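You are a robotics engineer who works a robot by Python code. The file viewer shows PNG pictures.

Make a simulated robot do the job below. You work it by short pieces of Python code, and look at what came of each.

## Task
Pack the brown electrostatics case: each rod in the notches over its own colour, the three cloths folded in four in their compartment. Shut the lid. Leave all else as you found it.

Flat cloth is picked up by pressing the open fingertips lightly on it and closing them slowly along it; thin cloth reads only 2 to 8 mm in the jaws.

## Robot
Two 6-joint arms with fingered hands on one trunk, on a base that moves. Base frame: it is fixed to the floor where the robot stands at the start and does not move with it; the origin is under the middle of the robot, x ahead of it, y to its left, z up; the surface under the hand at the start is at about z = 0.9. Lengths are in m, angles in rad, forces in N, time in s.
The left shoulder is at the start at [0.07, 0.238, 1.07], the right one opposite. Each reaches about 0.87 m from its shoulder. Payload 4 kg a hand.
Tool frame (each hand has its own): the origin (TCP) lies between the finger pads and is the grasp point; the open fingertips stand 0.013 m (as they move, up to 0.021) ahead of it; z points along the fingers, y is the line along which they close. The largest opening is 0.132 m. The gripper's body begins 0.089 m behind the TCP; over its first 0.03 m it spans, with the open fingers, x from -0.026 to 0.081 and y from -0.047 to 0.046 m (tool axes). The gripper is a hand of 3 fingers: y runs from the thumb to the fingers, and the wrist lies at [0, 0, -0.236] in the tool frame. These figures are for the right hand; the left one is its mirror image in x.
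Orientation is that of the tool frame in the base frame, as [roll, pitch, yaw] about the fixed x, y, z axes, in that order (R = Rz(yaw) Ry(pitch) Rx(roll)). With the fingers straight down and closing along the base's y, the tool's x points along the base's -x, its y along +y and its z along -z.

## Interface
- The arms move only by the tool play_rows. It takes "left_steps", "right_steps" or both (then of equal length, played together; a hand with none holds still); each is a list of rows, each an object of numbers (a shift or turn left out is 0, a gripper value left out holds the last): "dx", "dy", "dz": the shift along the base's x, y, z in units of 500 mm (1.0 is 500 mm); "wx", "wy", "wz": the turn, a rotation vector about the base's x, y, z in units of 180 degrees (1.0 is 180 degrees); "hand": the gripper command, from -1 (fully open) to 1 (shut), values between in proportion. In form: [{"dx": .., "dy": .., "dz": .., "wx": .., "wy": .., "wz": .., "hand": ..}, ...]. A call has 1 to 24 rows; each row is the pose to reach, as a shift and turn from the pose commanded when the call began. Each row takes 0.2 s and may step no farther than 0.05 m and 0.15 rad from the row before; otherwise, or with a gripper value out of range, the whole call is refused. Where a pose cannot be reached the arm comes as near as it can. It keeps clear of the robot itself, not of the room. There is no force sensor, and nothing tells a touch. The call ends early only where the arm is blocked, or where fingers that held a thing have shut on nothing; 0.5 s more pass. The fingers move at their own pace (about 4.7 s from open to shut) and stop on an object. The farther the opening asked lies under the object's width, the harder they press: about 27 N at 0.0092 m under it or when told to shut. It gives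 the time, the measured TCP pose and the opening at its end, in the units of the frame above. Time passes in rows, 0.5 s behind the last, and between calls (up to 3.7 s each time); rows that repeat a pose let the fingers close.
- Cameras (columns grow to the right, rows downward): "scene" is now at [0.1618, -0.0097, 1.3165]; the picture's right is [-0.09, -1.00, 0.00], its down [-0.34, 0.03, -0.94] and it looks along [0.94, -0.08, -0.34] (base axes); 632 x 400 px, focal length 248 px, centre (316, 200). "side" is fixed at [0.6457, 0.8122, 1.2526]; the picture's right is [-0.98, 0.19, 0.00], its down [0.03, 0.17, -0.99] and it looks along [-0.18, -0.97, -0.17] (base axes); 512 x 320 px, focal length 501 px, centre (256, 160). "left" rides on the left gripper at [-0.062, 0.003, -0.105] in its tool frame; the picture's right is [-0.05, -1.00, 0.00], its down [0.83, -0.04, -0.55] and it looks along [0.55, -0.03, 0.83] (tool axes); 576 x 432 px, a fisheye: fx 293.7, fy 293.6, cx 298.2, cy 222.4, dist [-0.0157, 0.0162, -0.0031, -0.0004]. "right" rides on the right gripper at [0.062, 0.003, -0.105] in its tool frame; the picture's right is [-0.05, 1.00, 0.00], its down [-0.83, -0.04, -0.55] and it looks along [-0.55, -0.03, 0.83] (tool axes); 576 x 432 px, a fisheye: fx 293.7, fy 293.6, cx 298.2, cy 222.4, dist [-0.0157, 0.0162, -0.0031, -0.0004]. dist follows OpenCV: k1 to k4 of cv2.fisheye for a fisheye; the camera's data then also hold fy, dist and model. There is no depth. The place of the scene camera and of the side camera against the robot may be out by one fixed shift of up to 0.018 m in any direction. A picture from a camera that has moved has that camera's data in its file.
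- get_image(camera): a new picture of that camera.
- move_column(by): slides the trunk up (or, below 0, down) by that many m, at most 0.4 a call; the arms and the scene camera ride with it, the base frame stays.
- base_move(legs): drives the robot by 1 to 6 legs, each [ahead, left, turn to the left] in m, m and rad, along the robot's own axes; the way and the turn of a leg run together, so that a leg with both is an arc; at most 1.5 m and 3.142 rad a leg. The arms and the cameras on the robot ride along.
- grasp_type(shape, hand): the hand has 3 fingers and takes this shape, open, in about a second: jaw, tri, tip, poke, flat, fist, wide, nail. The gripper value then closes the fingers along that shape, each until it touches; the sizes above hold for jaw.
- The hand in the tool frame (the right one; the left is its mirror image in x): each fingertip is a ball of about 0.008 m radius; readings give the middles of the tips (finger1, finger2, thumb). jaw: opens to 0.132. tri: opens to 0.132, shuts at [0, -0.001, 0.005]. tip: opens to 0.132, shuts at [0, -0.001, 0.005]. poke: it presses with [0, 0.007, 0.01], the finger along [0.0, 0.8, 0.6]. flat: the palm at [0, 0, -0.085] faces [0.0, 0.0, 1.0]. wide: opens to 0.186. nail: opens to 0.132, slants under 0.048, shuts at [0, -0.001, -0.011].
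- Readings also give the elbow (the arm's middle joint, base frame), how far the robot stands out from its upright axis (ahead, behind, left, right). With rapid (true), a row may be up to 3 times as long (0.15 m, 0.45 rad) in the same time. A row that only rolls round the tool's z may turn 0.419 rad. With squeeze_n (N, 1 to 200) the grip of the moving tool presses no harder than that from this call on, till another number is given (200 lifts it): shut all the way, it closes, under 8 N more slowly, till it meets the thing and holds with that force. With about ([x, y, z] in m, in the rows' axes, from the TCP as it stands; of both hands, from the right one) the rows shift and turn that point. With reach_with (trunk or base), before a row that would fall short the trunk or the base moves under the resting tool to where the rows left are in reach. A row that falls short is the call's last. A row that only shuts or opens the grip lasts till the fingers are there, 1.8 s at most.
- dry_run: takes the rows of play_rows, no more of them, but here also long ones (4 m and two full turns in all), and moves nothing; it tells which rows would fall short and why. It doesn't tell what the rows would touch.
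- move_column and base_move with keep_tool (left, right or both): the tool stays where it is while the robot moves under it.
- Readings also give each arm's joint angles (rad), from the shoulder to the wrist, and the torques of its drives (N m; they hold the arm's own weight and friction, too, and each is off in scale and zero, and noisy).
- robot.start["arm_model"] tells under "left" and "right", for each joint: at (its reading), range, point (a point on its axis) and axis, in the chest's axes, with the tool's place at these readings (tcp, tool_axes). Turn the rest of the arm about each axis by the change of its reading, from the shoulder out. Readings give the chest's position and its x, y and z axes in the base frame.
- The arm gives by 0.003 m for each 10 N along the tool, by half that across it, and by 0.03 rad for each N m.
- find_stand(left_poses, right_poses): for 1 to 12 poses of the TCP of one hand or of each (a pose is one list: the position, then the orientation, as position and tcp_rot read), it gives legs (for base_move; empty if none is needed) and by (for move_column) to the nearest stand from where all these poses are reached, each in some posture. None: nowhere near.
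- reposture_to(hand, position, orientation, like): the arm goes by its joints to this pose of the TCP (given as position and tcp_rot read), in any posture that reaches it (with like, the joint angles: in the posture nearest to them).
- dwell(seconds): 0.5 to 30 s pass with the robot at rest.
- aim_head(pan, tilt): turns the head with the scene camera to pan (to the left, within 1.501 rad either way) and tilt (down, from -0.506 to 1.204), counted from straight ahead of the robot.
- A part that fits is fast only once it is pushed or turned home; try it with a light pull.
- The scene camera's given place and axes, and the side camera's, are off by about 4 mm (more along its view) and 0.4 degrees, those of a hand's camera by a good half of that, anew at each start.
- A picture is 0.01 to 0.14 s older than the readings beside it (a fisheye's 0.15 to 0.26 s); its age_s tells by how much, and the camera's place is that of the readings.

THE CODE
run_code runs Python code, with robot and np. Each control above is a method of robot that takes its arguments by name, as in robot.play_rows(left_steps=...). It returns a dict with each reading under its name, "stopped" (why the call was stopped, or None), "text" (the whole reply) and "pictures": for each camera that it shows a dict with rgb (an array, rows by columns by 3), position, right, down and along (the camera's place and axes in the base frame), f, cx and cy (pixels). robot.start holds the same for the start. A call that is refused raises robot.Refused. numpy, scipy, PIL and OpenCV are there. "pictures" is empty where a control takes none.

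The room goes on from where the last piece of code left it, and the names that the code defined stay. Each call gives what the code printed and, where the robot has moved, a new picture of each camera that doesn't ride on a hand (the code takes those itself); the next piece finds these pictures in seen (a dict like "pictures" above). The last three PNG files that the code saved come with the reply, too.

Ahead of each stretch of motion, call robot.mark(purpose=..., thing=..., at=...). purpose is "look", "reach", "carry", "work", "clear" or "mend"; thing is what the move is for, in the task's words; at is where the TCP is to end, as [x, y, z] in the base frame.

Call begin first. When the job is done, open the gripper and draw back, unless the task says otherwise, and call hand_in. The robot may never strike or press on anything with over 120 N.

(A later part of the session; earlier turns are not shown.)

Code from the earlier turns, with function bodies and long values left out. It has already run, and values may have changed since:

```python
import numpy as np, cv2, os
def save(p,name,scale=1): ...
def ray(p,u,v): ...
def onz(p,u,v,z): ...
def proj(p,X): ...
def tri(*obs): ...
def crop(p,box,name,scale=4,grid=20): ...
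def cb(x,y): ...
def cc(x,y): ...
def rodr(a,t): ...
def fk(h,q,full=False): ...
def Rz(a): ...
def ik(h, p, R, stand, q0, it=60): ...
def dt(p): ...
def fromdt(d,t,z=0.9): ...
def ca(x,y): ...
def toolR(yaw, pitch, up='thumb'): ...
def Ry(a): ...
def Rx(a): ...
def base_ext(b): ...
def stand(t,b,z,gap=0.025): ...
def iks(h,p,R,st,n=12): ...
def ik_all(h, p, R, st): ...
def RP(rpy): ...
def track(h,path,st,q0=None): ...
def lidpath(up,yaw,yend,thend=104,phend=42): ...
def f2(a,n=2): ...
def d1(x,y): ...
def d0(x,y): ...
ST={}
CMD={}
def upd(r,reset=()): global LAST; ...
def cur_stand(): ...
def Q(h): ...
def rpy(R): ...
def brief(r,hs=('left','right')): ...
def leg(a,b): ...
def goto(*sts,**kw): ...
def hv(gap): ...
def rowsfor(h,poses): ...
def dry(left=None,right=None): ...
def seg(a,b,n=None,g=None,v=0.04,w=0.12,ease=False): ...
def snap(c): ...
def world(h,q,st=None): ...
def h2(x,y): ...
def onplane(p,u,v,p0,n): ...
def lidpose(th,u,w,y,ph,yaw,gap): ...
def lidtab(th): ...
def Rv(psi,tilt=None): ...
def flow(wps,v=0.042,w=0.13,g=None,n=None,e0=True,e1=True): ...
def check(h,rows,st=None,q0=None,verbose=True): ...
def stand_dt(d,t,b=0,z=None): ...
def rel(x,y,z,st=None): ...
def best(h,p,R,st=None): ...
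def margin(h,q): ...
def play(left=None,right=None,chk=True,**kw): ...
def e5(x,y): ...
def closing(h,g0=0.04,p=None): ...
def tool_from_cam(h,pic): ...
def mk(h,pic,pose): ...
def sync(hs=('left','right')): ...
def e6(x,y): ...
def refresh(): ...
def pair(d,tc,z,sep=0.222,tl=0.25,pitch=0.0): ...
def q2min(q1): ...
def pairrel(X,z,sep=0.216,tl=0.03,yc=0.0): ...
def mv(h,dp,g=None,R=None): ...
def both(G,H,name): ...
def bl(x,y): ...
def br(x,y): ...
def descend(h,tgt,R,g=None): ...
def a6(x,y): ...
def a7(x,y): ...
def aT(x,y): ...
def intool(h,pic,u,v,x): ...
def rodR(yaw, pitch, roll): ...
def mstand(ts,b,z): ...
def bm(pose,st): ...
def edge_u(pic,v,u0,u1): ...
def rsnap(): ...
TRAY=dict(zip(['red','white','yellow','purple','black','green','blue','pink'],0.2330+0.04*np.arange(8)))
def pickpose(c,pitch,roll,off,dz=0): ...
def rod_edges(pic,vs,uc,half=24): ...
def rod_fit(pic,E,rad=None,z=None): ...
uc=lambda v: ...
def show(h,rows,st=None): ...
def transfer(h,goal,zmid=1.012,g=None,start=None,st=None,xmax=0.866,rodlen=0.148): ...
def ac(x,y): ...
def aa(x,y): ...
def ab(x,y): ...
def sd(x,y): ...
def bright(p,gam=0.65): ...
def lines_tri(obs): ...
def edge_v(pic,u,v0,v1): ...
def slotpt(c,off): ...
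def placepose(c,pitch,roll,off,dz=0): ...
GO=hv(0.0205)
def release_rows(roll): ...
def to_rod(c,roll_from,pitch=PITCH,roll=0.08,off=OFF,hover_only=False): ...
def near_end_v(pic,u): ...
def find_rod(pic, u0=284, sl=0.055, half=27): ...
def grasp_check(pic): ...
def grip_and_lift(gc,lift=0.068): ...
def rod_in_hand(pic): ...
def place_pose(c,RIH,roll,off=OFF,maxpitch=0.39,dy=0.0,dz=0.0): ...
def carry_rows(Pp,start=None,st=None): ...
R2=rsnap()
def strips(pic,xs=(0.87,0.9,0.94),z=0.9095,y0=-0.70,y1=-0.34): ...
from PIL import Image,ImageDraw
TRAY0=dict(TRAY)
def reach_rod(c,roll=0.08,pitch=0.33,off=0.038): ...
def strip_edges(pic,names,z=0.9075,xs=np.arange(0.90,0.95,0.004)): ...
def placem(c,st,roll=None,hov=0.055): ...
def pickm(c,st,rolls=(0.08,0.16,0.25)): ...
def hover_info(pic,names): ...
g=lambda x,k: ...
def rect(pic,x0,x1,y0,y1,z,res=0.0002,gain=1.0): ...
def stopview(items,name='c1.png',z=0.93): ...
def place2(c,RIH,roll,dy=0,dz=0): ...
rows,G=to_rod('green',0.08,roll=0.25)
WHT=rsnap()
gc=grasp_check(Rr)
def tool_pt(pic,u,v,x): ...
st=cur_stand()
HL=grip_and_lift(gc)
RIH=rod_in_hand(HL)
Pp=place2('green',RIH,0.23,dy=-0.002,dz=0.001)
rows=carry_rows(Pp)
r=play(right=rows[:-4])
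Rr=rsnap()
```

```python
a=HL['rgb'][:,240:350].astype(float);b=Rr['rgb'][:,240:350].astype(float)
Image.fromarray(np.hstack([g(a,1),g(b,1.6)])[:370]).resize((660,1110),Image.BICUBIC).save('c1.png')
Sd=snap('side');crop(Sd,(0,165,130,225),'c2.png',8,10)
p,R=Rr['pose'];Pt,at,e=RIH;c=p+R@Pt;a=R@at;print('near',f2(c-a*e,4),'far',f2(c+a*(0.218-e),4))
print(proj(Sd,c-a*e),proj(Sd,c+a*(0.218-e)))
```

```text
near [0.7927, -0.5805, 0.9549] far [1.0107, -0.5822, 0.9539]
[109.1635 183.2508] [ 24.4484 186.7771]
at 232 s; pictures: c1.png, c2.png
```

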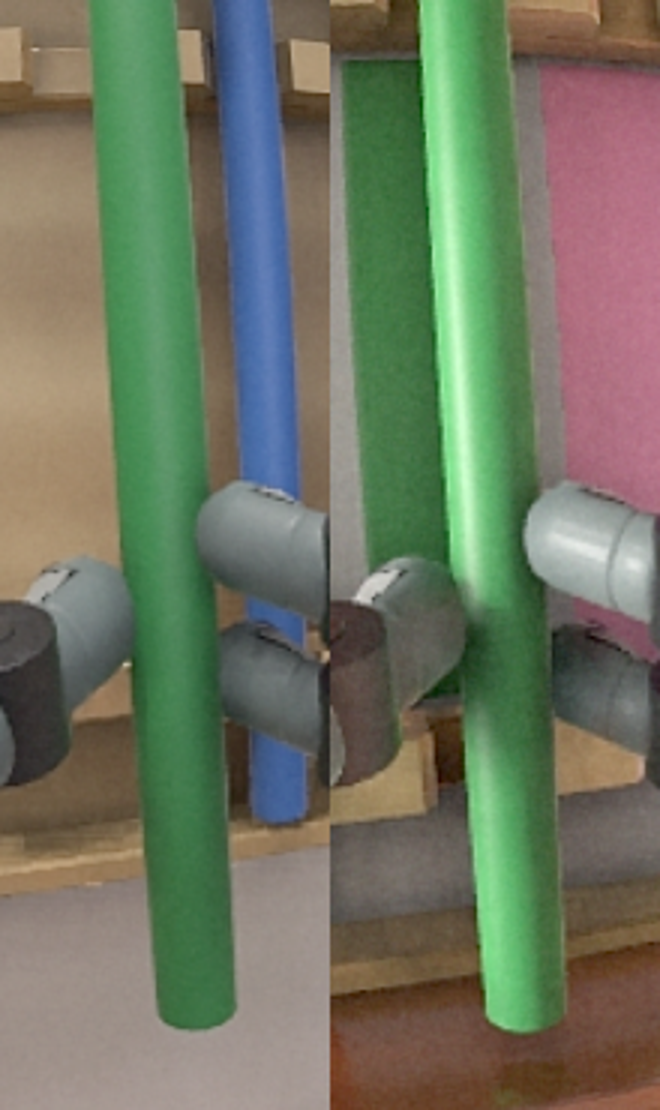

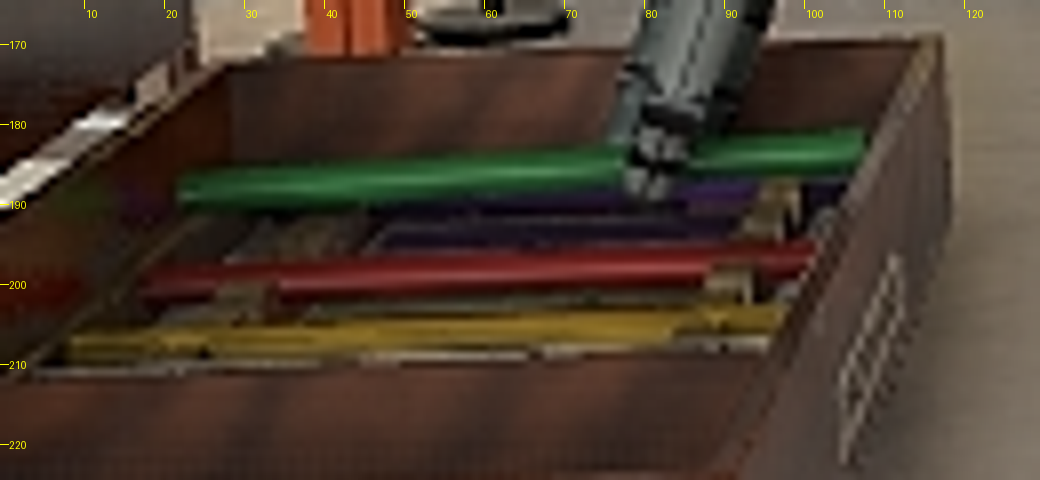

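```python
r=play(right=[(Pp[0]+[0,0,dz],Pp[1],None) for dz in(0.013,0.005,0.001,0)]);brief(r,['right'])
Rr=rsnap();save(Rr,'r.png',2)
assert ST['right'][0][2]-Pp[0][2]<0.0013
rows=release_rows(0.23);top=rows[-1][0]+[0,0.003,0.022];rows+=[(top,rows[-1][1],GO)]
robot.mark(purpose='clear',thing='green rod',at=[float(x) for x in top])
r=play(right=rows);brief(r,['right'])
GRN=rsnap();Image.fromarray(g(GRN['rgb'].astype(float),1.5)).resize((1152,864),Image.BICUBIC).save('c1.png')
for ts in(0.05,0.07,0.09,0.11,0.13,0.15,0.17):
    for b in(0.78,0.74,0.70,0.66):
        st=mstand(ts,b,1.28)
        print(ts,b,' | '.join('%s %s/%.2f'%(c,f2(np.array(pickm(c,st,(0.08,0.16,0.25,0.32))),2),placem(c,st,0.2)) for c in['blue','pink']))
for ts in(-0.12,-0.1,-0.08,-0.06,-0.04,-0.02):
    print(ts,[(b,round(placem('pink',mstand(ts,b,1.28),0.2),2)) for b in(0.9,0.85,0.8,0.74,0.68,0.6,0.5)])
```

```text
right 4 rows, margin 0.3 (3, [0.5, 1.13, 0.6, 0.87, -1.1, 1.11]) max step 0.05 end [0.5, 1.13, 0.6, 0.87, -1.1, 1.11]
t 233.4 stopped: None stand [0.15, 0.058, 0.392, 1.28]
  right [0.857, -0.5796, 0.9309] dt [0.5873, -0.2137] err [-0.0002, -0.0006, 0.0004] rot 0.006 gap 0.0073 q [0.48, 1.14, 0.62, 0.88, -1.1, 1.12] tq [5.7, 13.0, 4.1, -0.2, 0.6, -0.0]
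right 6 rows, margin 0.3 (0, [0.5, 1.13, 0.6, 0.87, -1.1, 1.11]) max step 0.06 end [0.41, 1.25, 0.8, 0.96, -1.23, 1.23]
t 235.9 stopped: None stand [0.149, 0.058, 0.392, 1.28]
  right [0.8565, -0.5704, 0.9973] dt [0.5834, -0.2053] err [-0.0007, 0.0001, -0.0002] rot 0.006 gap 0.0207 q [0.39, 1.26, 0.82, 0.98, -1.23, 1.24] tq [4.7, 14.4, 3.7, -0.0, 0.5, 0.0]
0.05 0.78 blue [0.42, 0.32]/-1.00 | pink [-1.0, 0.32]/-1.00
0.05 0.74 blue [0.37, 0.32]/0.25 | pink [-1.0, 0.32]/-1.00
0.05 0.7 blue [0.31, 0.32]/0.24 | pink [-1.0, 0.32]/-1.00
0.05 0.66 blue [0.24, 0.32]/0.23 | pink [-1.0, 0.32]/-1.00
0.07 0.78 blue [0.53, 0.32]/-1.00 | pink [-1.0, 0.32]/-1.00
0.07 0.74 blue [0.49, 0.32]/0.15 | pink [-1.0, 0.32]/-1.00
0.07 0.7 blue [0.44, 0.32]/0.28 | pink [-1.0, 0.32]/-1.00
0.07 0.66 blue [0.39, 0.32]/0.26 | pink [-1.0, 0.32]/-1.00
0.09 0.78 blue [0.5, 0.32]/-1.00 | pink [0.23, 0.32]/-1.00
0.09 0.74 blue [0.51, 0.32]/-1.00 | pink [0.14, 0.32]/-1.00
0.09 0.7 blue [0.5, 0.32]/0.26 | pink [-0.04, 0.32]/-1.00
0.09 0.66 blue [0.46, 0.32]/0.23 | pink [-1.0, 0.32]/-1.00
0.11 0.78 blue [0.47, 0.32]/-1.00 | pink [0.37, 0.32]/-1.00
0.11 0.74 blue [0.47, 0.32]/-1.00 | pink [0.31, 0.32]/-1.00
0.11 0.7 blue [0.49, 0.32]/0.18 | pink [0.23, 0.32]/-1.00
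0.11 0.66 blue [0.49, 0.32]/0.06 | pink [0.13, 0.32]/-1.00
0.13 0.78 blue [0.44, 0.32]/-1.00 | pink [0.47, 0.32]/-1.00
0.13 0.74 blue [0.45, 0.32]/-1.00 | pink [0.42, 0.32]/-1.00
0.13 0.7 blue [0.46, 0.32]/-1.00 | pink [0.36, 0.32]/-1.00
0.13 0.66 blue [0.47, 0.32]/-1.00 | pink [0.3, 0.32]/-1.00
0.15 0.78 blue [0.42, 0.32]/-1.00 | pink [0.52, 0.32]/-1.00
0.15 0.74 blue [0.43, 0.32]/-1.00 | pink [0.51, 0.32]/-1.00
0.15 0.7 blue [0.43, 0.32]/-1.00 | pink [0.46, 0.32]/-1.00
0.15 0.66 blue [0.44, 0.32]/-1.00 | pink [0.4, 0.32]/-1.00
0.17 0.78 blue [0.41, 0.32]/-1.00 | pink [0.5, 0.32]/-1.00
0.17 0.74 blue [0.41, 0.32]/-1.00 | pink [0.51, 0.32]/-1.00
0.17 0.7 blue [0.42, 0.32]/-1.00 | pink [0.52, 0.32]/-1.00
0.17 0.66 blue [0.42, 0.32]/-1.00 | pink [0.49, 0.32]/-1.00
-0.12 [(0.9, np.float64(0.18)), (0.85, np.float64(0.19)), (0.8, np.float64(0.21)), (0.74, np.float64(0.11)), (0.68, -1), (0.6, -1), (0.5, -1)]
-0.1 [(0.9, np.float64(0.14)), (0.85, np.float64(0.18)), (0.8, np.float64(0.19)), (0.74, -1), (0.68, -1), (0.6, -1), (0.5, -1)]
-0.08 [(0.9, -1), (0.85, np.float64(0.17)), (0.8, np.float64(0.08)), (0.74, -1), (0.68, -1), (0.6, -1), (0.5, -1)]
-0.06 [(0.9, -1), (0.85, np.float64(0.11)), (0.8, -1), (0.74, -1), (0.68, -1), (0.6, -1), (0.5, -1)]
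-0.04 [(0.9, -1), (0.85, -1), (0.8, -1), (0.74, -1), (0.68, -1), (0.6, -1), (0.5, -1)]
-0.02 [(0.9, -1), (0.85, -1), (0.8, -1), (0.74, -1), (0.68, -1), (0.6, -1), (0.5, -1)]
at 236 s; pictures: scene, side, r.png, c1.png
```

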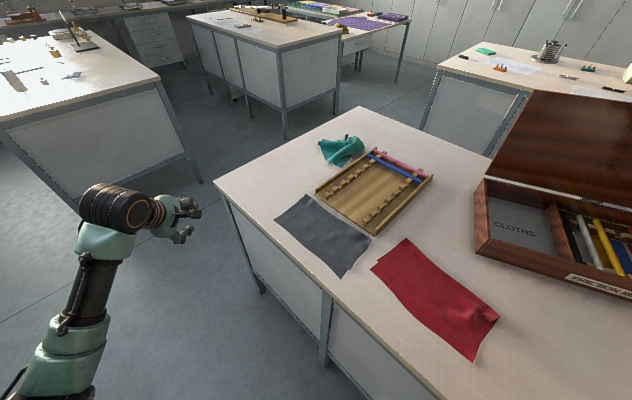

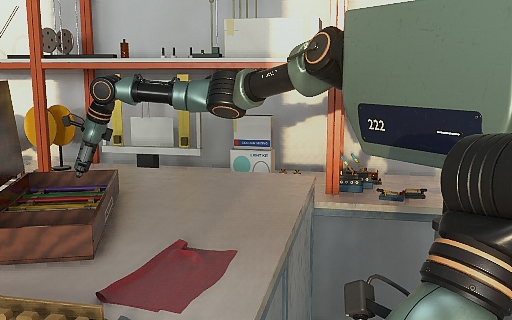

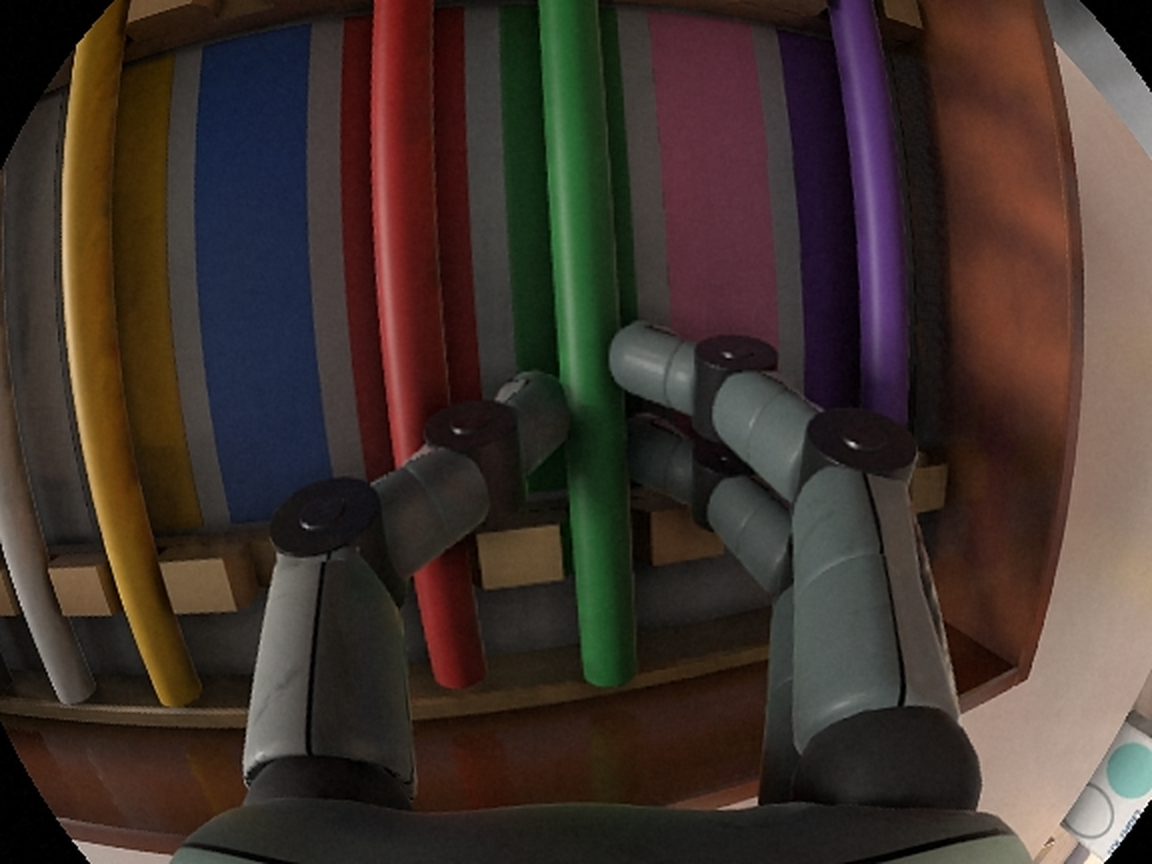

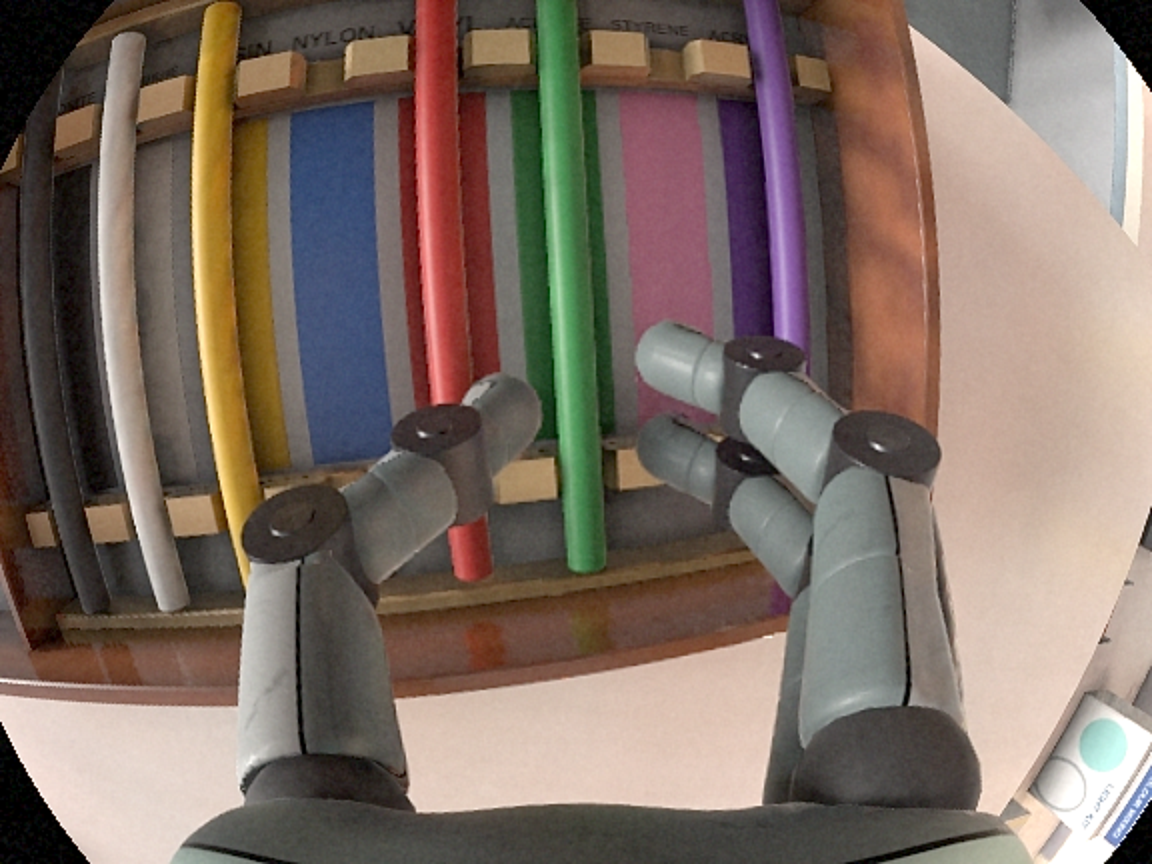

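```python
best=[]
for ts in(0.095,0.1,0.105,0.11):
    for b in(0.72,0.71,0.70,0.69):
        st=mstand(ts,b,1.28);best.append((round(min(pickm('pink',st,(0.32,))[0],placem('blue',st,0.2)),3),ts,b))
best.sort(reverse=True);print(best[:4])
stB=mstand(best[0][1],best[0][2],1.28);print(stB,pickm('blue',stB,(0.08,0.16,0.2,0.25)))
TRAY['blue']=TRAY0['blue']+0.005
G=pickpose('blue',0.33,0.2,0.038)
robot.mark(purpose='reach',thing='blue rod',at=[float(x) for x in G[0]])
r=goto(stB);sync();brief(r,['right'])
rows,G=reach_rod('blue',0.2)
r=play(right=rows);brief(r,['right'])
Rr=rsnap();gc=grasp_check(Rr);print(gc);save(Rr,'r.png',2)
```

```text
[(np.float64(0.188), 0.105, 0.7), (np.float64(0.176), 0.11, 0.7), (np.float64(0.165), 0.1, 0.71), (np.float64(0.163), 0.105, 0.69)]
(np.float64(0.1981420628110792), np.float64(0.1805506020198079), np.float64(0.313364427723891), 1.28) (np.float64(0.475714078303642), 0.25)
left sync shift [0.0016, 0.0014, 0.0003] 0.0013
right sync shift [-0.0, -0.001, -0.0001] 0.003
t 237.8 stopped: None stand [0.197, 0.181, 0.316, 1.28]
  right [0.8546, -0.4994, 0.998] dt [0.5552, -0.1412] err [0.0, 0.0, 0.0] rot 0.0 gap 0.0207 q [0.38, 1.26, 0.82, 0.99, -1.23, 1.24] tq [4.5, 14.4, 3.0, 0.0, 0.5, -0.0]
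right 19 rows, margin 0.35 (0, [0.46, 1.22, 0.82, 0.93, -1.26, 1.18]) max step 0.15 end [1.01, 0.23, 0.68, 0.32, -1.36, 0.48]
t 242.4 stopped: None stand [0.198, 0.182, 0.316, 1.28]
  right [1.0097, 0.0878, 0.9274] dt [0.4771, 0.4621] err [-0.0001, 0.0006, -0.0011] rot 0.004 gap 0.0207 q [1.0, 0.23, 0.69, 0.32, -1.37, 0.48] tq [13.3, 2.3, 7.0, 0.4, 0.4, -0.0]
{'dd': 0.002224213802521736, 'e': 0.06610374406906769, 'v': 341.8458251953125, 'n': 49, 'line': [0.05, 288.488]}
at 242 s; pictures: scene, side, r.png
```

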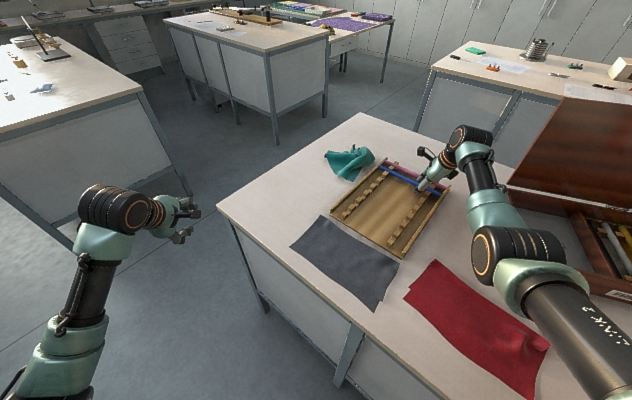

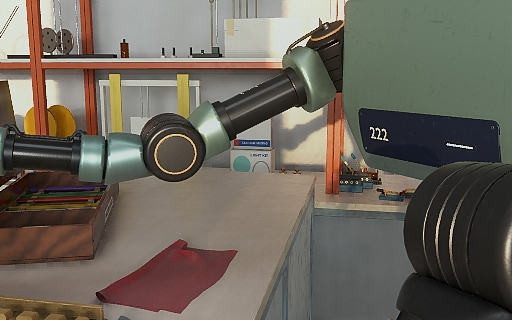

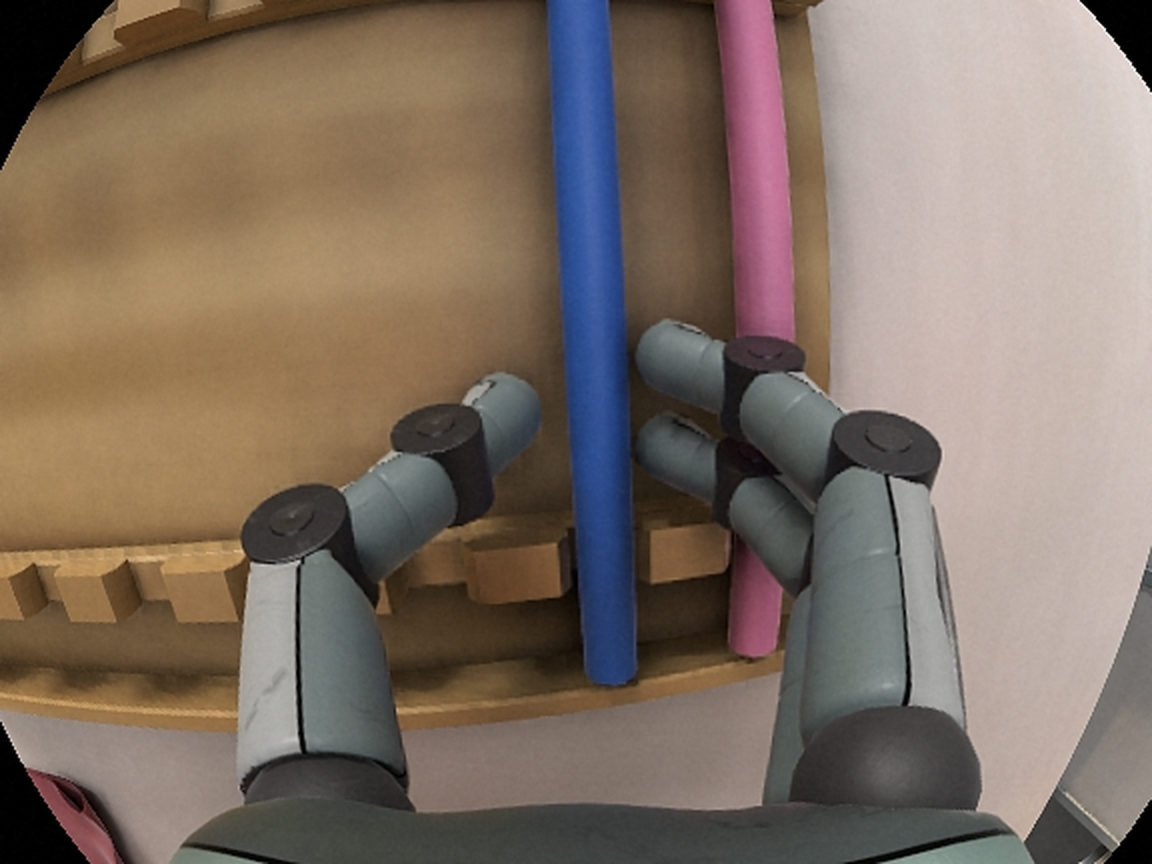

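```python
robot.mark(purpose='carry',thing='blue rod',at=[float(x) for x in slotpt('blue',0.038)])
gc['dd']-=0.0002
HL=grip_and_lift(gc);RIH=rod_in_hand(HL)
Pp=place2('blue',RIH,0.2,dy=-0.001,dz=0.0005);print(Pp[0])
rows=carry_rows(Pp);check('right',rows)
def farclear(rows,RIH):
    Pt,at,e=RIH;F=[x[0]+x[1]@(Pt+at*(0.218-e)) for x in rows];print([f2(f,3) for f in F])
    assert all(f[0]<1.028 for f in F if f[1]<-0.125)
farclear(rows,RIH)
r=play(right=rows[:-4]);brief(r,['right'])
Rr=rsnap();save(Rr,'r.png',2)
hover_info(Rr,['pink'])
stopview([(R2,-0.65,2),(Rr,-0.50,2.2)])
```

```text
gap 0.0083
right 4 rows, margin 0.38 (0, [1.01, 0.23, 0.68, 0.32, -1.37, 0.48]) max step 0.06 end [1.06, 0.24, 0.79, 0.31, -1.53, 0.52]
t 245.1 stopped: None stand [0.198, 0.182, 0.316, 1.28]
  right [1.0102, 0.0868, 0.996] dt [0.4779, 0.4613] err [-0.001, 0.0002, -0.0005] rot 0.004 gap 0.0082 q [1.05, 0.24, 0.81, 0.31, -1.53, 0.52] tq [14.2, 2.0, 7.0, 0.3, 0.4, 0.0]
rod in hand y -0.0008 pitch 0.352 yaw -0.015 end v 343.7 e 0.0651 depth -0.0033
x fix -0.0021
[ 0.8591 -0.4994  0.9304]
right 21 rows, margin 0.19 (10, [0.09, 1.38, 1.3, 1.25, -1.23, 1.32]) max step 0.25 end [0.62, 1.11, 0.5, 0.85, -1.13, 0.97]
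[[1.079, 0.204, 0.995], [1.093, 0.158, 1.001], [1.093, 0.107, 1.005], [1.066, 0.071, 1.006], [1.037, 0.036, 1.008], [1.023, -0.011, 1.008], [1.021, -0.066, 1.009], [1.022, -0.123, 1.009], [1.023, -0.181, 1.009], [1.022, -0.241, 1.009], [1.022, -0.301, 1.01], [1.022, -0.365, 1.009], [1.021, -0.43, 1.007], [1.016, -0.478, 0.999], [1.012, -0.5, 0.989], [1.012, -0.5, 0.971], [1.012, -0.5, 0.954], [1.012, -0.5, 0.942], [1.012, -0.5, 0.934], [1.012, -0.5, 0.93], [1.012, -0.5, 0.929]]
right 17 rows, margin 0.19 (10, [0.09, 1.38, 1.3, 1.25, -1.23, 1.32]) max step 0.25 end [0.58, 1.15, 0.59, 0.88, -1.19, 1.01]
t 249.6 stopped: None stand [0.197, 0.18, 0.316, 1.28]
  right [0.8585, -0.4993, 0.9555] dt [0.5584, -0.1387] err [-0.0006, 0.0001, 0.0001] rot 0.006 gap 0.0082 q [0.54, 1.16, 0.62, 0.92, -1.18, 1.03] tq [5.8, 12.5, 4.7, -0.1, 0.5, 0.0]
-0.481 {'pink': [-2.2, 3.6]}
rod in hand y -0.0008 pitch 0.366 yaw -0.017 end v 344.2 e 0.0648 depth -0.0002
near [0.7943, -0.4987, 0.9551] far [1.0122, -0.5007, 0.952]
at 250 s; pictures: scene, side, r.png, c1.png
```

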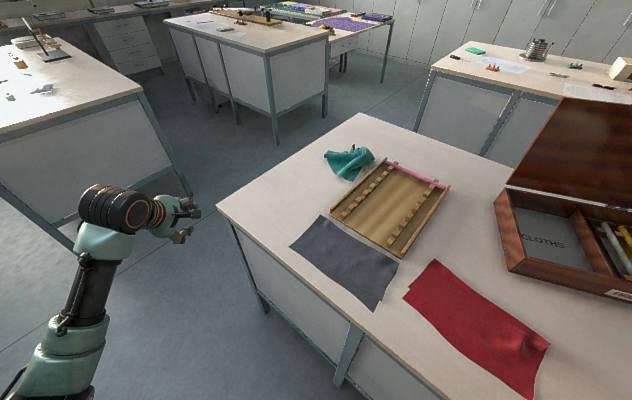

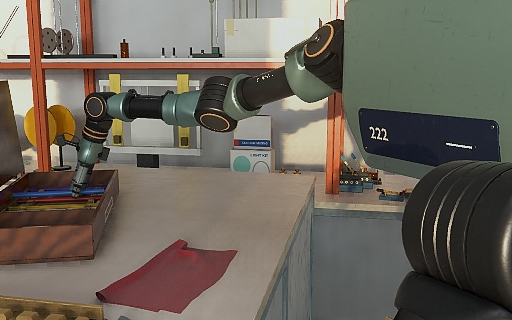

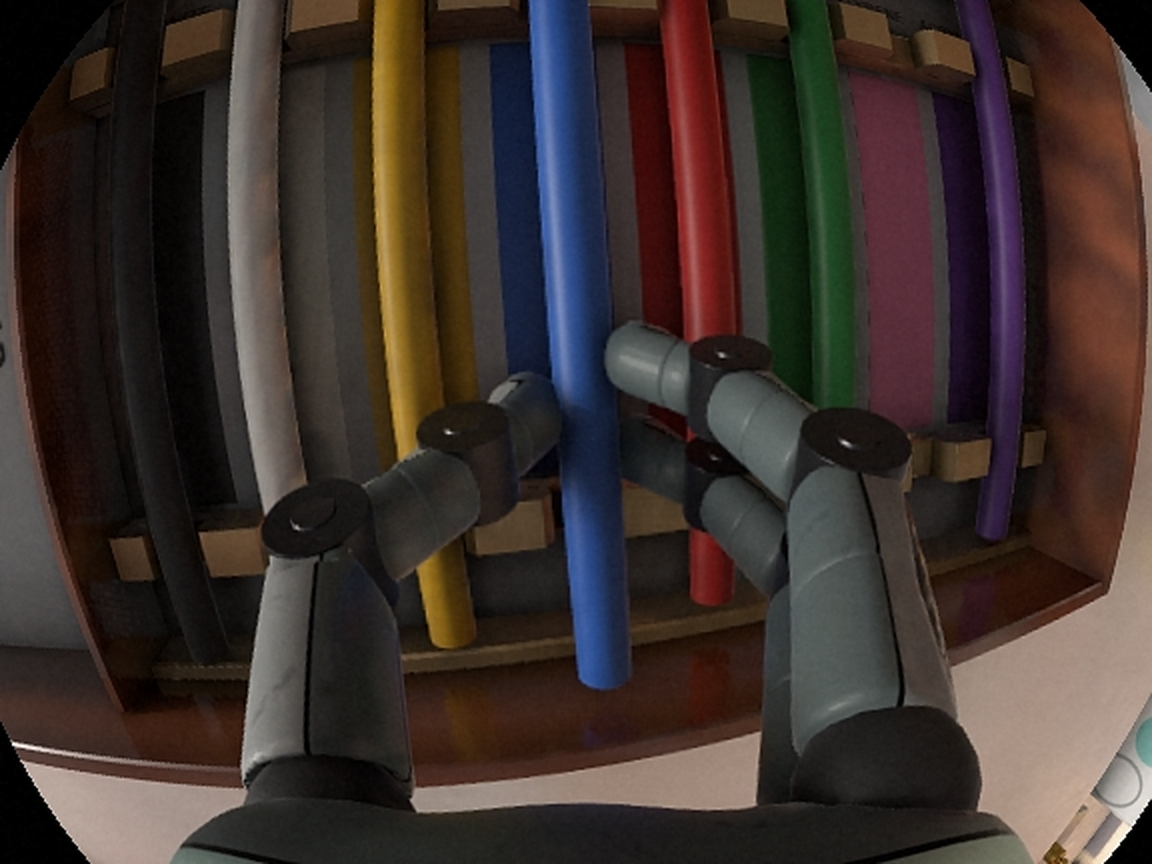

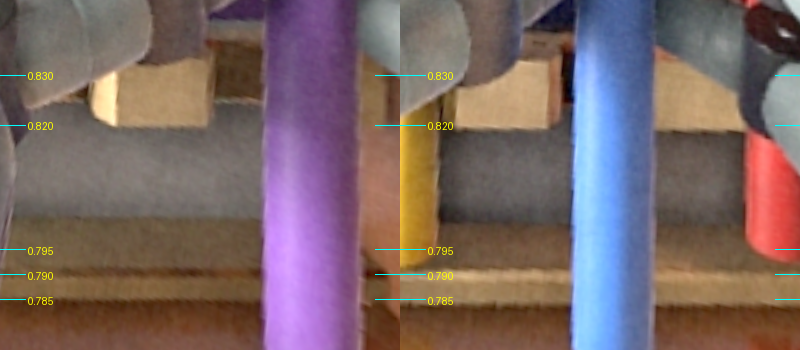

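```python
Pp=(Pp[0]+[-0.0002,-0.0012,0],Pp[1])
r=play(right=[(Pp[0]+[0,0,dz],Pp[1],None) for dz in(0.013,0.005,0.001,0)]);brief(r,['right'])
assert ST['right'][0][2]-Pp[0][2]<0.0013
TRAY['pink']=TRAY0['pink']+0.0055
rows,G=to_rod('pink',0.2,roll=0.32)
check('right',rows)
robot.mark(purpose='clear',thing='blue rod',at=[float(x) for x in rows[5][0]])
r=play(right=rows[:6]);BLU=rsnap()
Image.fromarray(g(BLU['rgb'].astype(float),1.5)).resize((1152,864),Image.BICUBIC).save('c1.png')
robot.mark(purpose='reach',thing='pink rod',at=[float(x) for x in G[0]])
r=play(right=rows[6:]);brief(r,['right'])
Rr=rsnap();gc=grasp_check(Rr);print(gc);save(Rr,'r.png',2)
```

```text
right 4 rows, margin 0.21 (3, [0.61, 1.11, 0.51, 0.85, -1.13, 0.97]) max step 0.07 end [0.61, 1.11, 0.51, 0.85, -1.13, 0.97]
t 251.0 stopped: None stand [0.197, 0.18, 0.316, 1.28]
  right [0.8582, -0.5003, 0.9299] dt [0.5585, -0.1398] err [-0.0007, 0.0003, -0.0005] rot 0.006 gap 0.0082 q [0.58, 1.12, 0.54, 0.88, -1.13, 0.98] tq [5.9, 12.4, 4.6, -0.1, 0.5, -0.0]
right 25 rows, margin 0.13 (24, [1.12, 0.23, 0.43, 0.26, -1.14, 0.4]) max step 0.22 end [1.12, 0.23, 0.43, 0.26, -1.14, 0.4]
right 6 rows, margin 0.21 (0, [0.61, 1.11, 0.51, 0.85, -1.13, 0.97]) max step 0.07 end [0.53, 1.21, 0.72, 0.93, -1.27, 1.09]
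right 19 rows, margin 0.13 (18, [1.12, 0.23, 0.43, 0.26, -1.14, 0.4]) max step 0.22 end [1.12, 0.23, 0.43, 0.26, -1.14, 0.4]
t 257.6 stopped: None stand [0.198, 0.182, 0.316, 1.28]
  right [1.048, 0.0743, 0.9293] dt [0.5176, 0.464] err [0.0007, 0.0024, 0.0008] rot 0.006 gap 0.0206 q [1.13, 0.23, 0.44, 0.26, -1.15, 0.4] tq [13.7, 1.4, 6.5, 0.1, 0.4, -0.1]
{'dd': 0.0023722744643627737, 'e': 0.065863404274867, 'v': 339.75213623046875, 'n': 49, 'line': [0.049, 287.162]}
at 258 s; pictures: scene, side, c1.png, r.png
```

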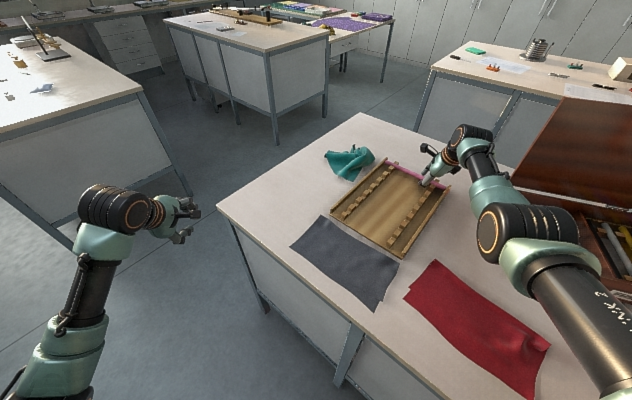

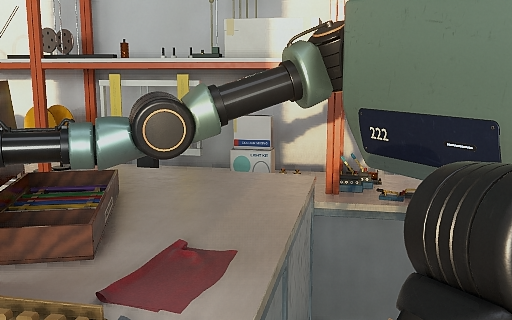

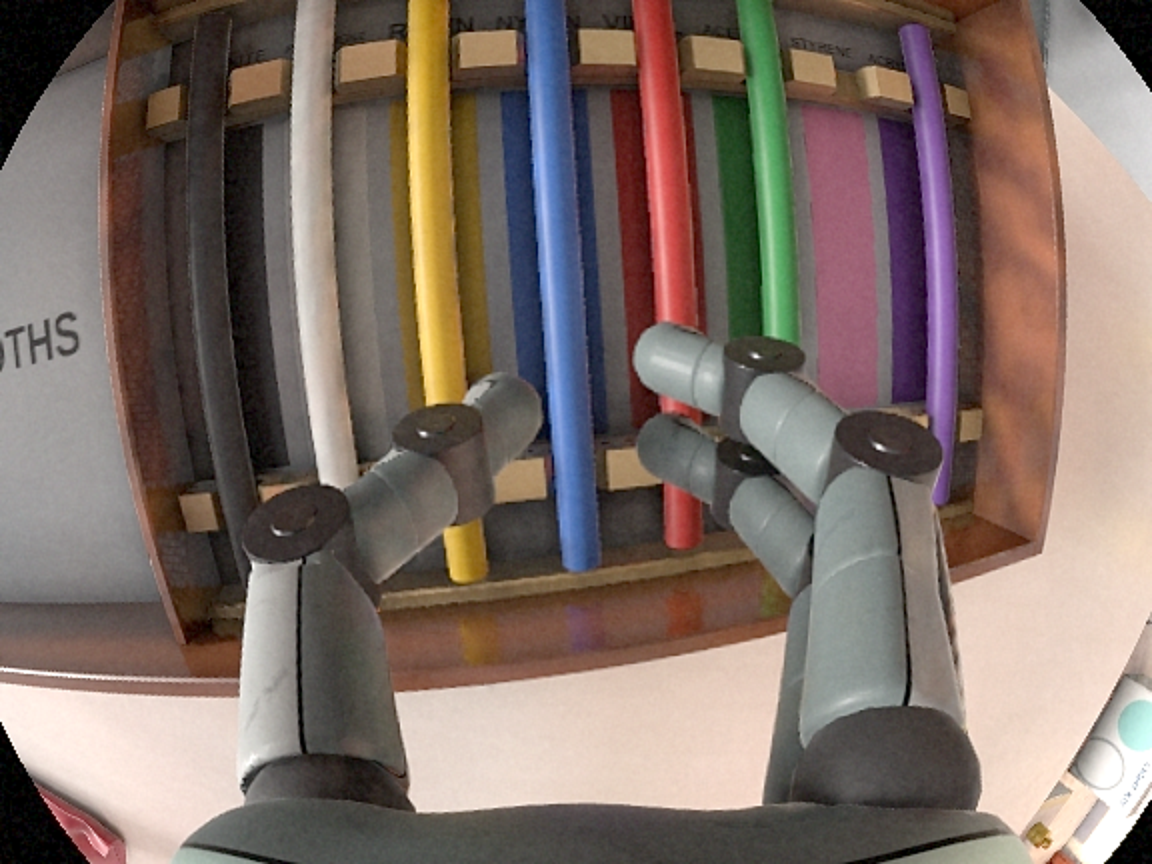

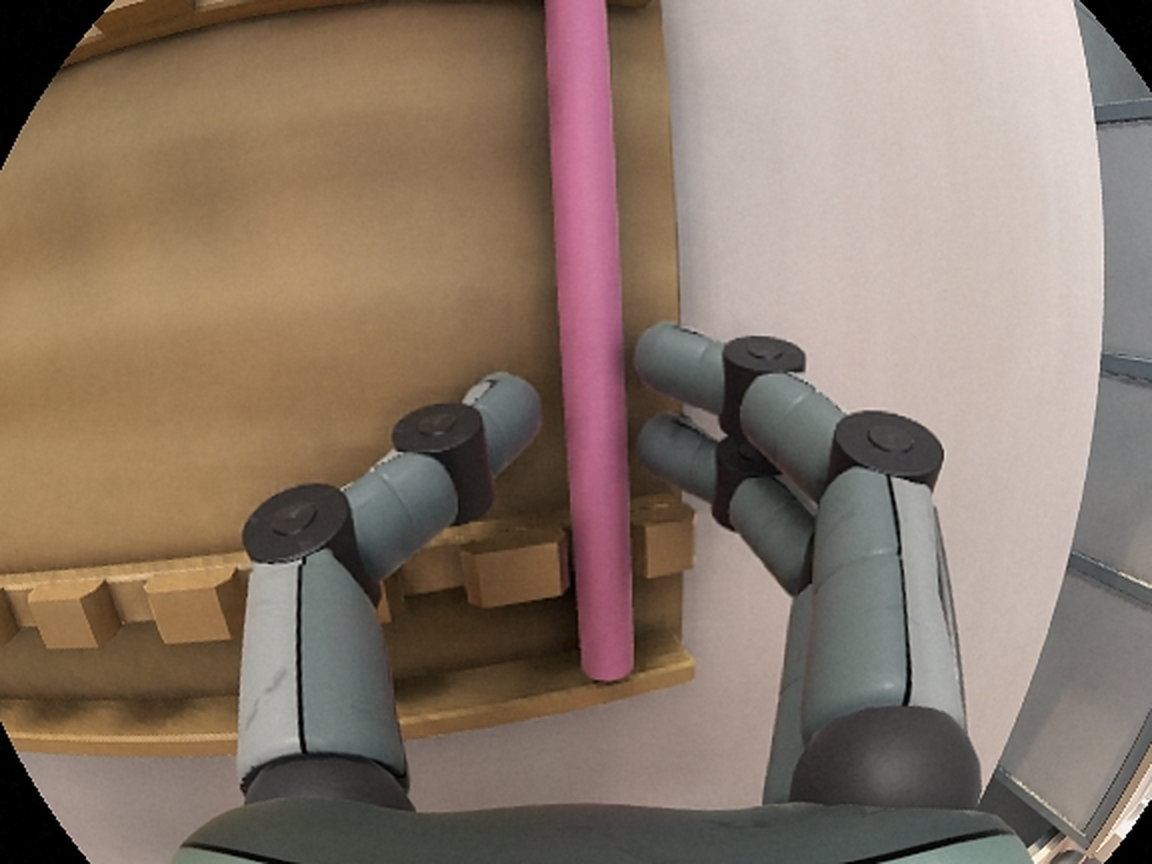

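```python
robot.mark(purpose='carry',thing='pink rod',at=[float(x) for x in slotpt('pink',0.038)])
gc['dd']-=0.0008
CMD['right']=(CMD['right'][0]+[0,0,-0.0012],CMD['right'][1])
HL=grip_and_lift(gc);RIH=rod_in_hand(HL)
stD=mstand(-0.11,0.81,1.28);print(stD,placem('pink',stD,0.2),placem('pink',stD,0.15))
assert 0.3<np.arctan2(RIH[1][2],RIH[1][0])<0.46
r=goto(stD);sync();brief(r,['right'])
HL=rsnap();RIH=rod_in_hand(HL)
Pp=place2('pink',RIH,0.18,dy=-0.003,dz=0.0005);print(Pp[0])
rows=carry_rows(Pp);check('right',rows)
farclear(rows,RIH)
r=play(right=rows[:-4]);brief(r,['right'])
Rr=rsnap();save(Rr,'r.png',2)
hover_info(Rr,['pink'])
stopview([(R2,-0.65,2),(Rr,-0.62,2.2)])
```

```text
gap 0.0088
right 4 rows, margin 0.15 (0, [1.12, 0.24, 0.45, 0.26, -1.15, 0.4]) max step 0.07 end [1.13, 0.25, 0.64, 0.25, -1.34, 0.44]
t 261.7 stopped: None stand [0.198, 0.182, 0.316, 1.28]
  right [1.0479, 0.0727, 0.9962] dt [0.5181, 0.4625] err [-0.0004, 0.0012, 0.0009] rot 0.004 gap 0.0087 q [1.13, 0.25, 0.64, 0.26, -1.35, 0.45] tq [14.5, 1.3, 7.2, 0.1, 0.6, -0.0]
rod in hand y 0.0007 pitch 0.360 yaw -0.001 end v 346.1 e 0.0663 depth -0.0027
(np.float64(0.10897884619989666), np.float64(-0.04069672986041517), np.float64(0.4233644277238911), 1.28) 0.19438990795034683 0.14986031303137065
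left sync shift [0.0018, 0.0019, 0.0001] 0.0015
right sync shift [0.0004, -0.0003, -0.0001] 0.002
t 264.1 stopped: None stand [0.11, -0.042, 0.424, 1.28]
  right [0.9664, -0.0596, 0.9957] dt [0.493, 0.309] err [0.0, 0.0, 0.0] rot 0.0 gap 0.0087 q [1.13, 0.25, 0.64, 0.26, -1.35, 0.45] tq [14.5, 1.2, 7.2, 0.1, 0.6, -0.0]
rod in hand y 0.0007 pitch 0.367 yaw -0.003 end v 346.0 e 0.0659 depth -0.0010
x fix -0.0012
[ 0.8587 -0.6206  0.9301]
right 20 rows, margin 0.27 (19, [0.64, 1.06, 0.57, 0.76, -1.15, 1.15]) max step 0.15 end [0.64, 1.06, 0.57, 0.76, -1.15, 1.15]
[[1.018, 0.061, 0.994], [1.029, 0.015, 1.001], [1.036, -0.036, 1.006], [1.033, -0.087, 1.009], [1.029, -0.14, 1.01], [1.028, -0.194, 1.011], [1.027, -0.25, 1.012], [1.026, -0.308, 1.012], [1.024, -0.367, 1.012], [1.023, -0.428, 1.012], [1.022, -0.49, 1.012], [1.021, -0.553, 1.008], [1.015, -0.601, 0.999], [1.011, -0.623, 0.989], [1.011, -0.623, 0.971], [1.011, -0.623, 0.954], [1.011, -0.623, 0.942], [1.011, -0.623, 0.934], [1.011, -0.623, 0.93], [1.011, -0.623, 0.929]]
Traceback (most recent call last):
  File "code117", line 11, in <module>
    farclear(rows,RIH)
    ~~~~~~~~^^^^^^^^^^
  File "code115", line 8, in farclear
    assert all(f[0]<1.028 for f in F if f[1]<-0.125)
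           ~~~^^^^^^^^^^^^^^^^^^^^^^^^^^^^^^^^^^^^^^
AssertionError
at 264 s; pictures: scene, side
```

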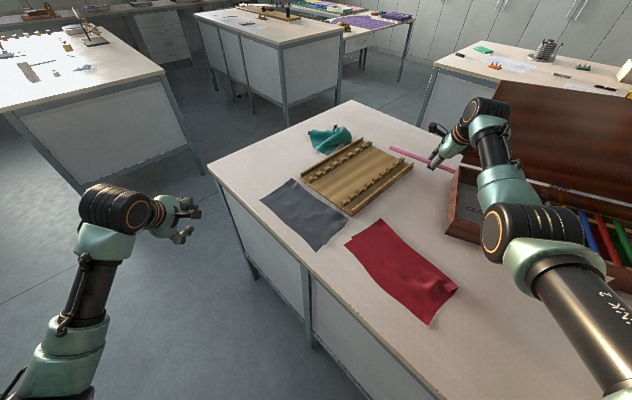

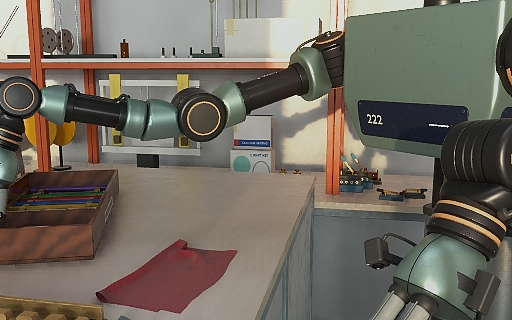

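```python
rows=transfer('right',(Pp[0]+[0,0,0.06],Pp[1]),xmax=0.857)+[(Pp[0]+[0,0,dz],Pp[1],None) for dz in(0.042,0.025,0.013,0.005,0.001,0)]
check('right',rows);farclear(rows,RIH)
r=play(right=rows[:-4]);brief(r,['right'])
Rr=rsnap();save(Rr,'r.png',2)
hover_info(Rr,['pink'])
stopview([(R2,-0.65,2),(Rr,-0.62,2.2)])
```

```text
right 20 rows, margin 0.27 (19, [0.64, 1.06, 0.57, 0.76, -1.15, 1.15]) max step 0.19 end [0.64, 1.06, 0.57, 0.76, -1.15, 1.15]
[[1.015, 0.061, 0.994], [1.021, 0.016, 1.001], [1.024, -0.035, 1.006], [1.022, -0.086, 1.009], [1.02, -0.139, 1.01], [1.019, -0.193, 1.011], [1.018, -0.249, 1.012], [1.017, -0.307, 1.012], [1.015, -0.366, 1.012], [1.014, -0.427, 1.012], [1.013, -0.489, 1.012], [1.01, -0.552, 1.008], [1.01, -0.601, 1.0], [1.011, -0.623, 0.989], [1.011, -0.623, 0.971], [1.011, -0.623, 0.954], [1.011, -0.623, 0.942], [1.011, -0.623, 0.934], [1.011, -0.623, 0.93], [1.011, -0.623, 0.929]]
right 16 rows, margin 0.34 (15, [0.62, 1.09, 0.64, 0.78, -1.21, 1.18]) max step 0.19 end [0.62, 1.09, 0.64, 0.78, -1.21, 1.18]
t 267.8 stopped: None stand [0.109, -0.044, 0.424, 1.28]
  right [0.858, -0.6209, 0.9552] dt [0.6038, -0.2515] err [-0.0007, -0.0003, 0.0001] rot 0.002 gap 0.0087 q [0.61, 1.1, 0.66, 0.79, -1.22, 1.19] tq [5.8, 12.5, 5.4, 0.0, 0.3, 0.0]
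-0.605 {'pink': [-4.2, 4.2]}
rod in hand y 0.0007 pitch 0.374 yaw -0.002 end v 346.4 e 0.0658 depth 0.0007
near [0.7928, -0.6217, 0.9549] far [1.0108, -0.6241, 0.9527]
at 268 s; pictures: scene, side, r.png, c1.png
```

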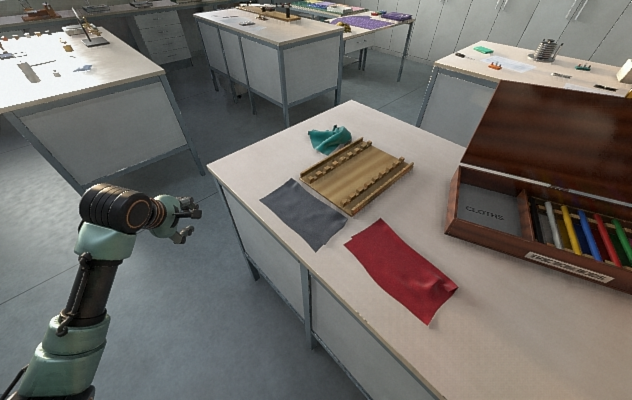

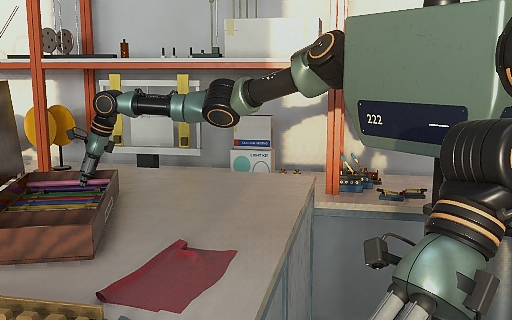

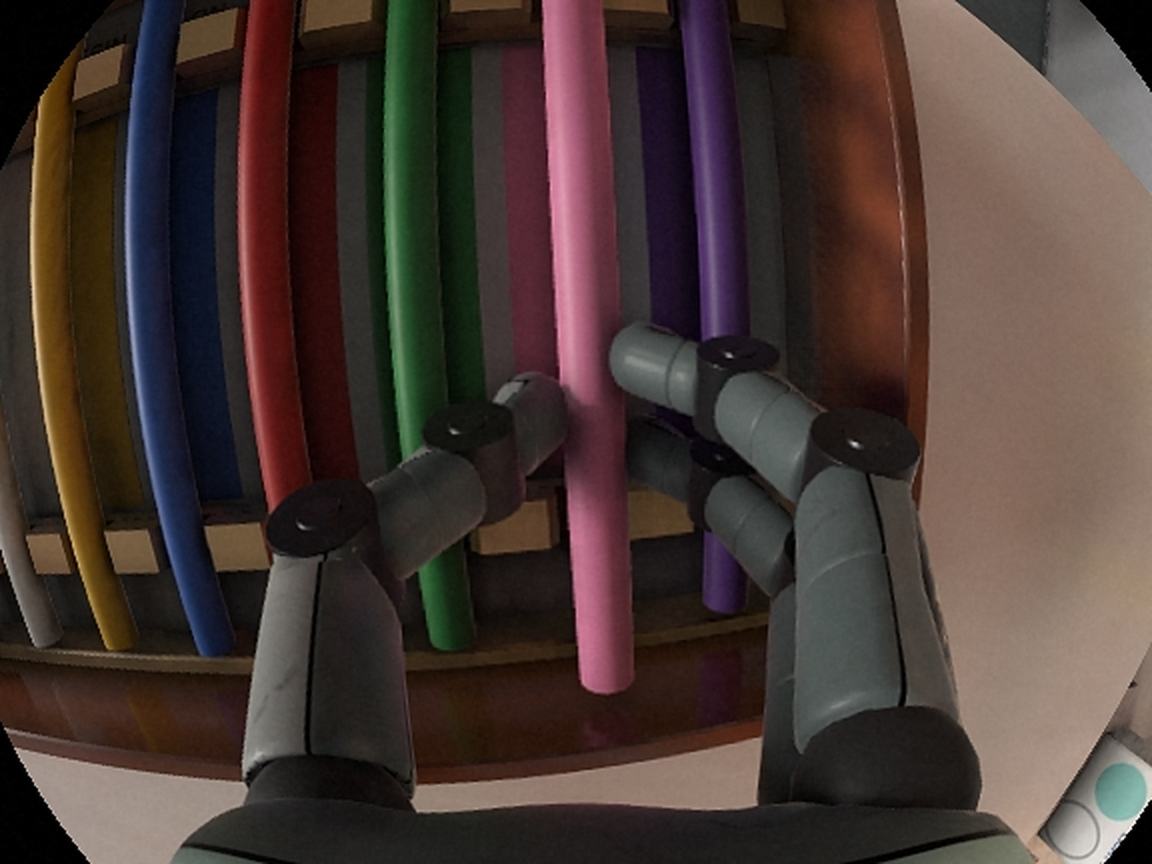

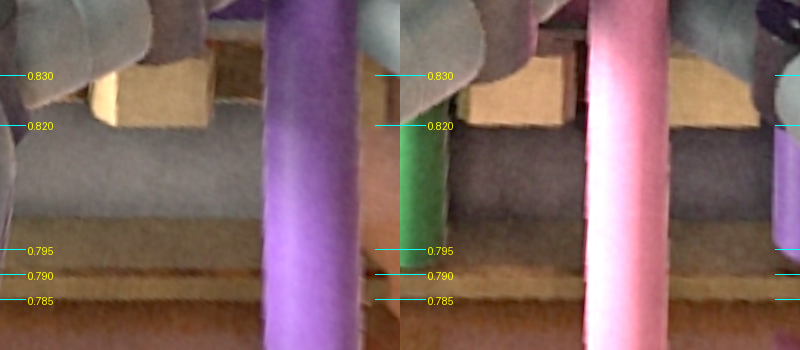

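```python
Pp=(Pp[0]+[0.0002,-0.001,0],Pp[1])
r=play(right=[(Pp[0]+[0,0,dz],Pp[1],None) for dz in(0.013,0.005,0.001,0)]);brief(r,['right'])
assert ST['right'][0][2]-Pp[0][2]<0.0013
rows=release_rows(0.18);top=rows[-1][0]+[0,0.012,0.03];rows+=[(top,rows[-1][1],GO)]
robot.mark(purpose='clear',thing='pink rod',at=[float(x) for x in top])
r=play(right=rows);brief(r,['right'])
PNK=rsnap();Image.fromarray(g(PNK['rgb'].astype(float),1.5)).resize((1152,864),Image.BICUBIC).save('c1.png')
Sd=snap('side');crop(Sd,(0,165,130,225),'c2.png',8,10)
```

```text
right 4 rows, margin 0.26 (3, [0.64, 1.06, 0.56, 0.75, -1.15, 1.15]) max step 0.05 end [0.64, 1.06, 0.56, 0.75, -1.15, 1.15]
t 269.1 stopped: None stand [0.109, -0.044, 0.424, 1.28]
  right [0.8587, -0.622, 0.9302] dt [0.6049, -0.2523] err [-0.0002, -0.0004, 0.0001] rot 0.003 gap 0.0094 q [0.64, 1.06, 0.57, 0.75, -1.16, 1.15] tq [6.3, 12.1, 5.6, 0.0, 0.4, 0.0]
right 6 rows, margin 0.26 (0, [0.64, 1.06, 0.56, 0.75, -1.15, 1.15]) max step 0.11 end [0.57, 1.16, 0.82, 0.82, -1.34, 1.29]
t 271.7 stopped: None stand [0.109, -0.044, 0.424, 1.28]
  right [0.8582, -0.605, 1.0058] dt [0.598, -0.2367] err [-0.0007, 0.0003, 0.0007] rot 0.002 gap 0.0187 q [0.56, 1.17, 0.83, 0.83, -1.34, 1.3] tq [6.1, 11.9, 4.4, -0.2, 0.3, -0.0]
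at 272 s; pictures: scene, side, c1.png, c2.png
```

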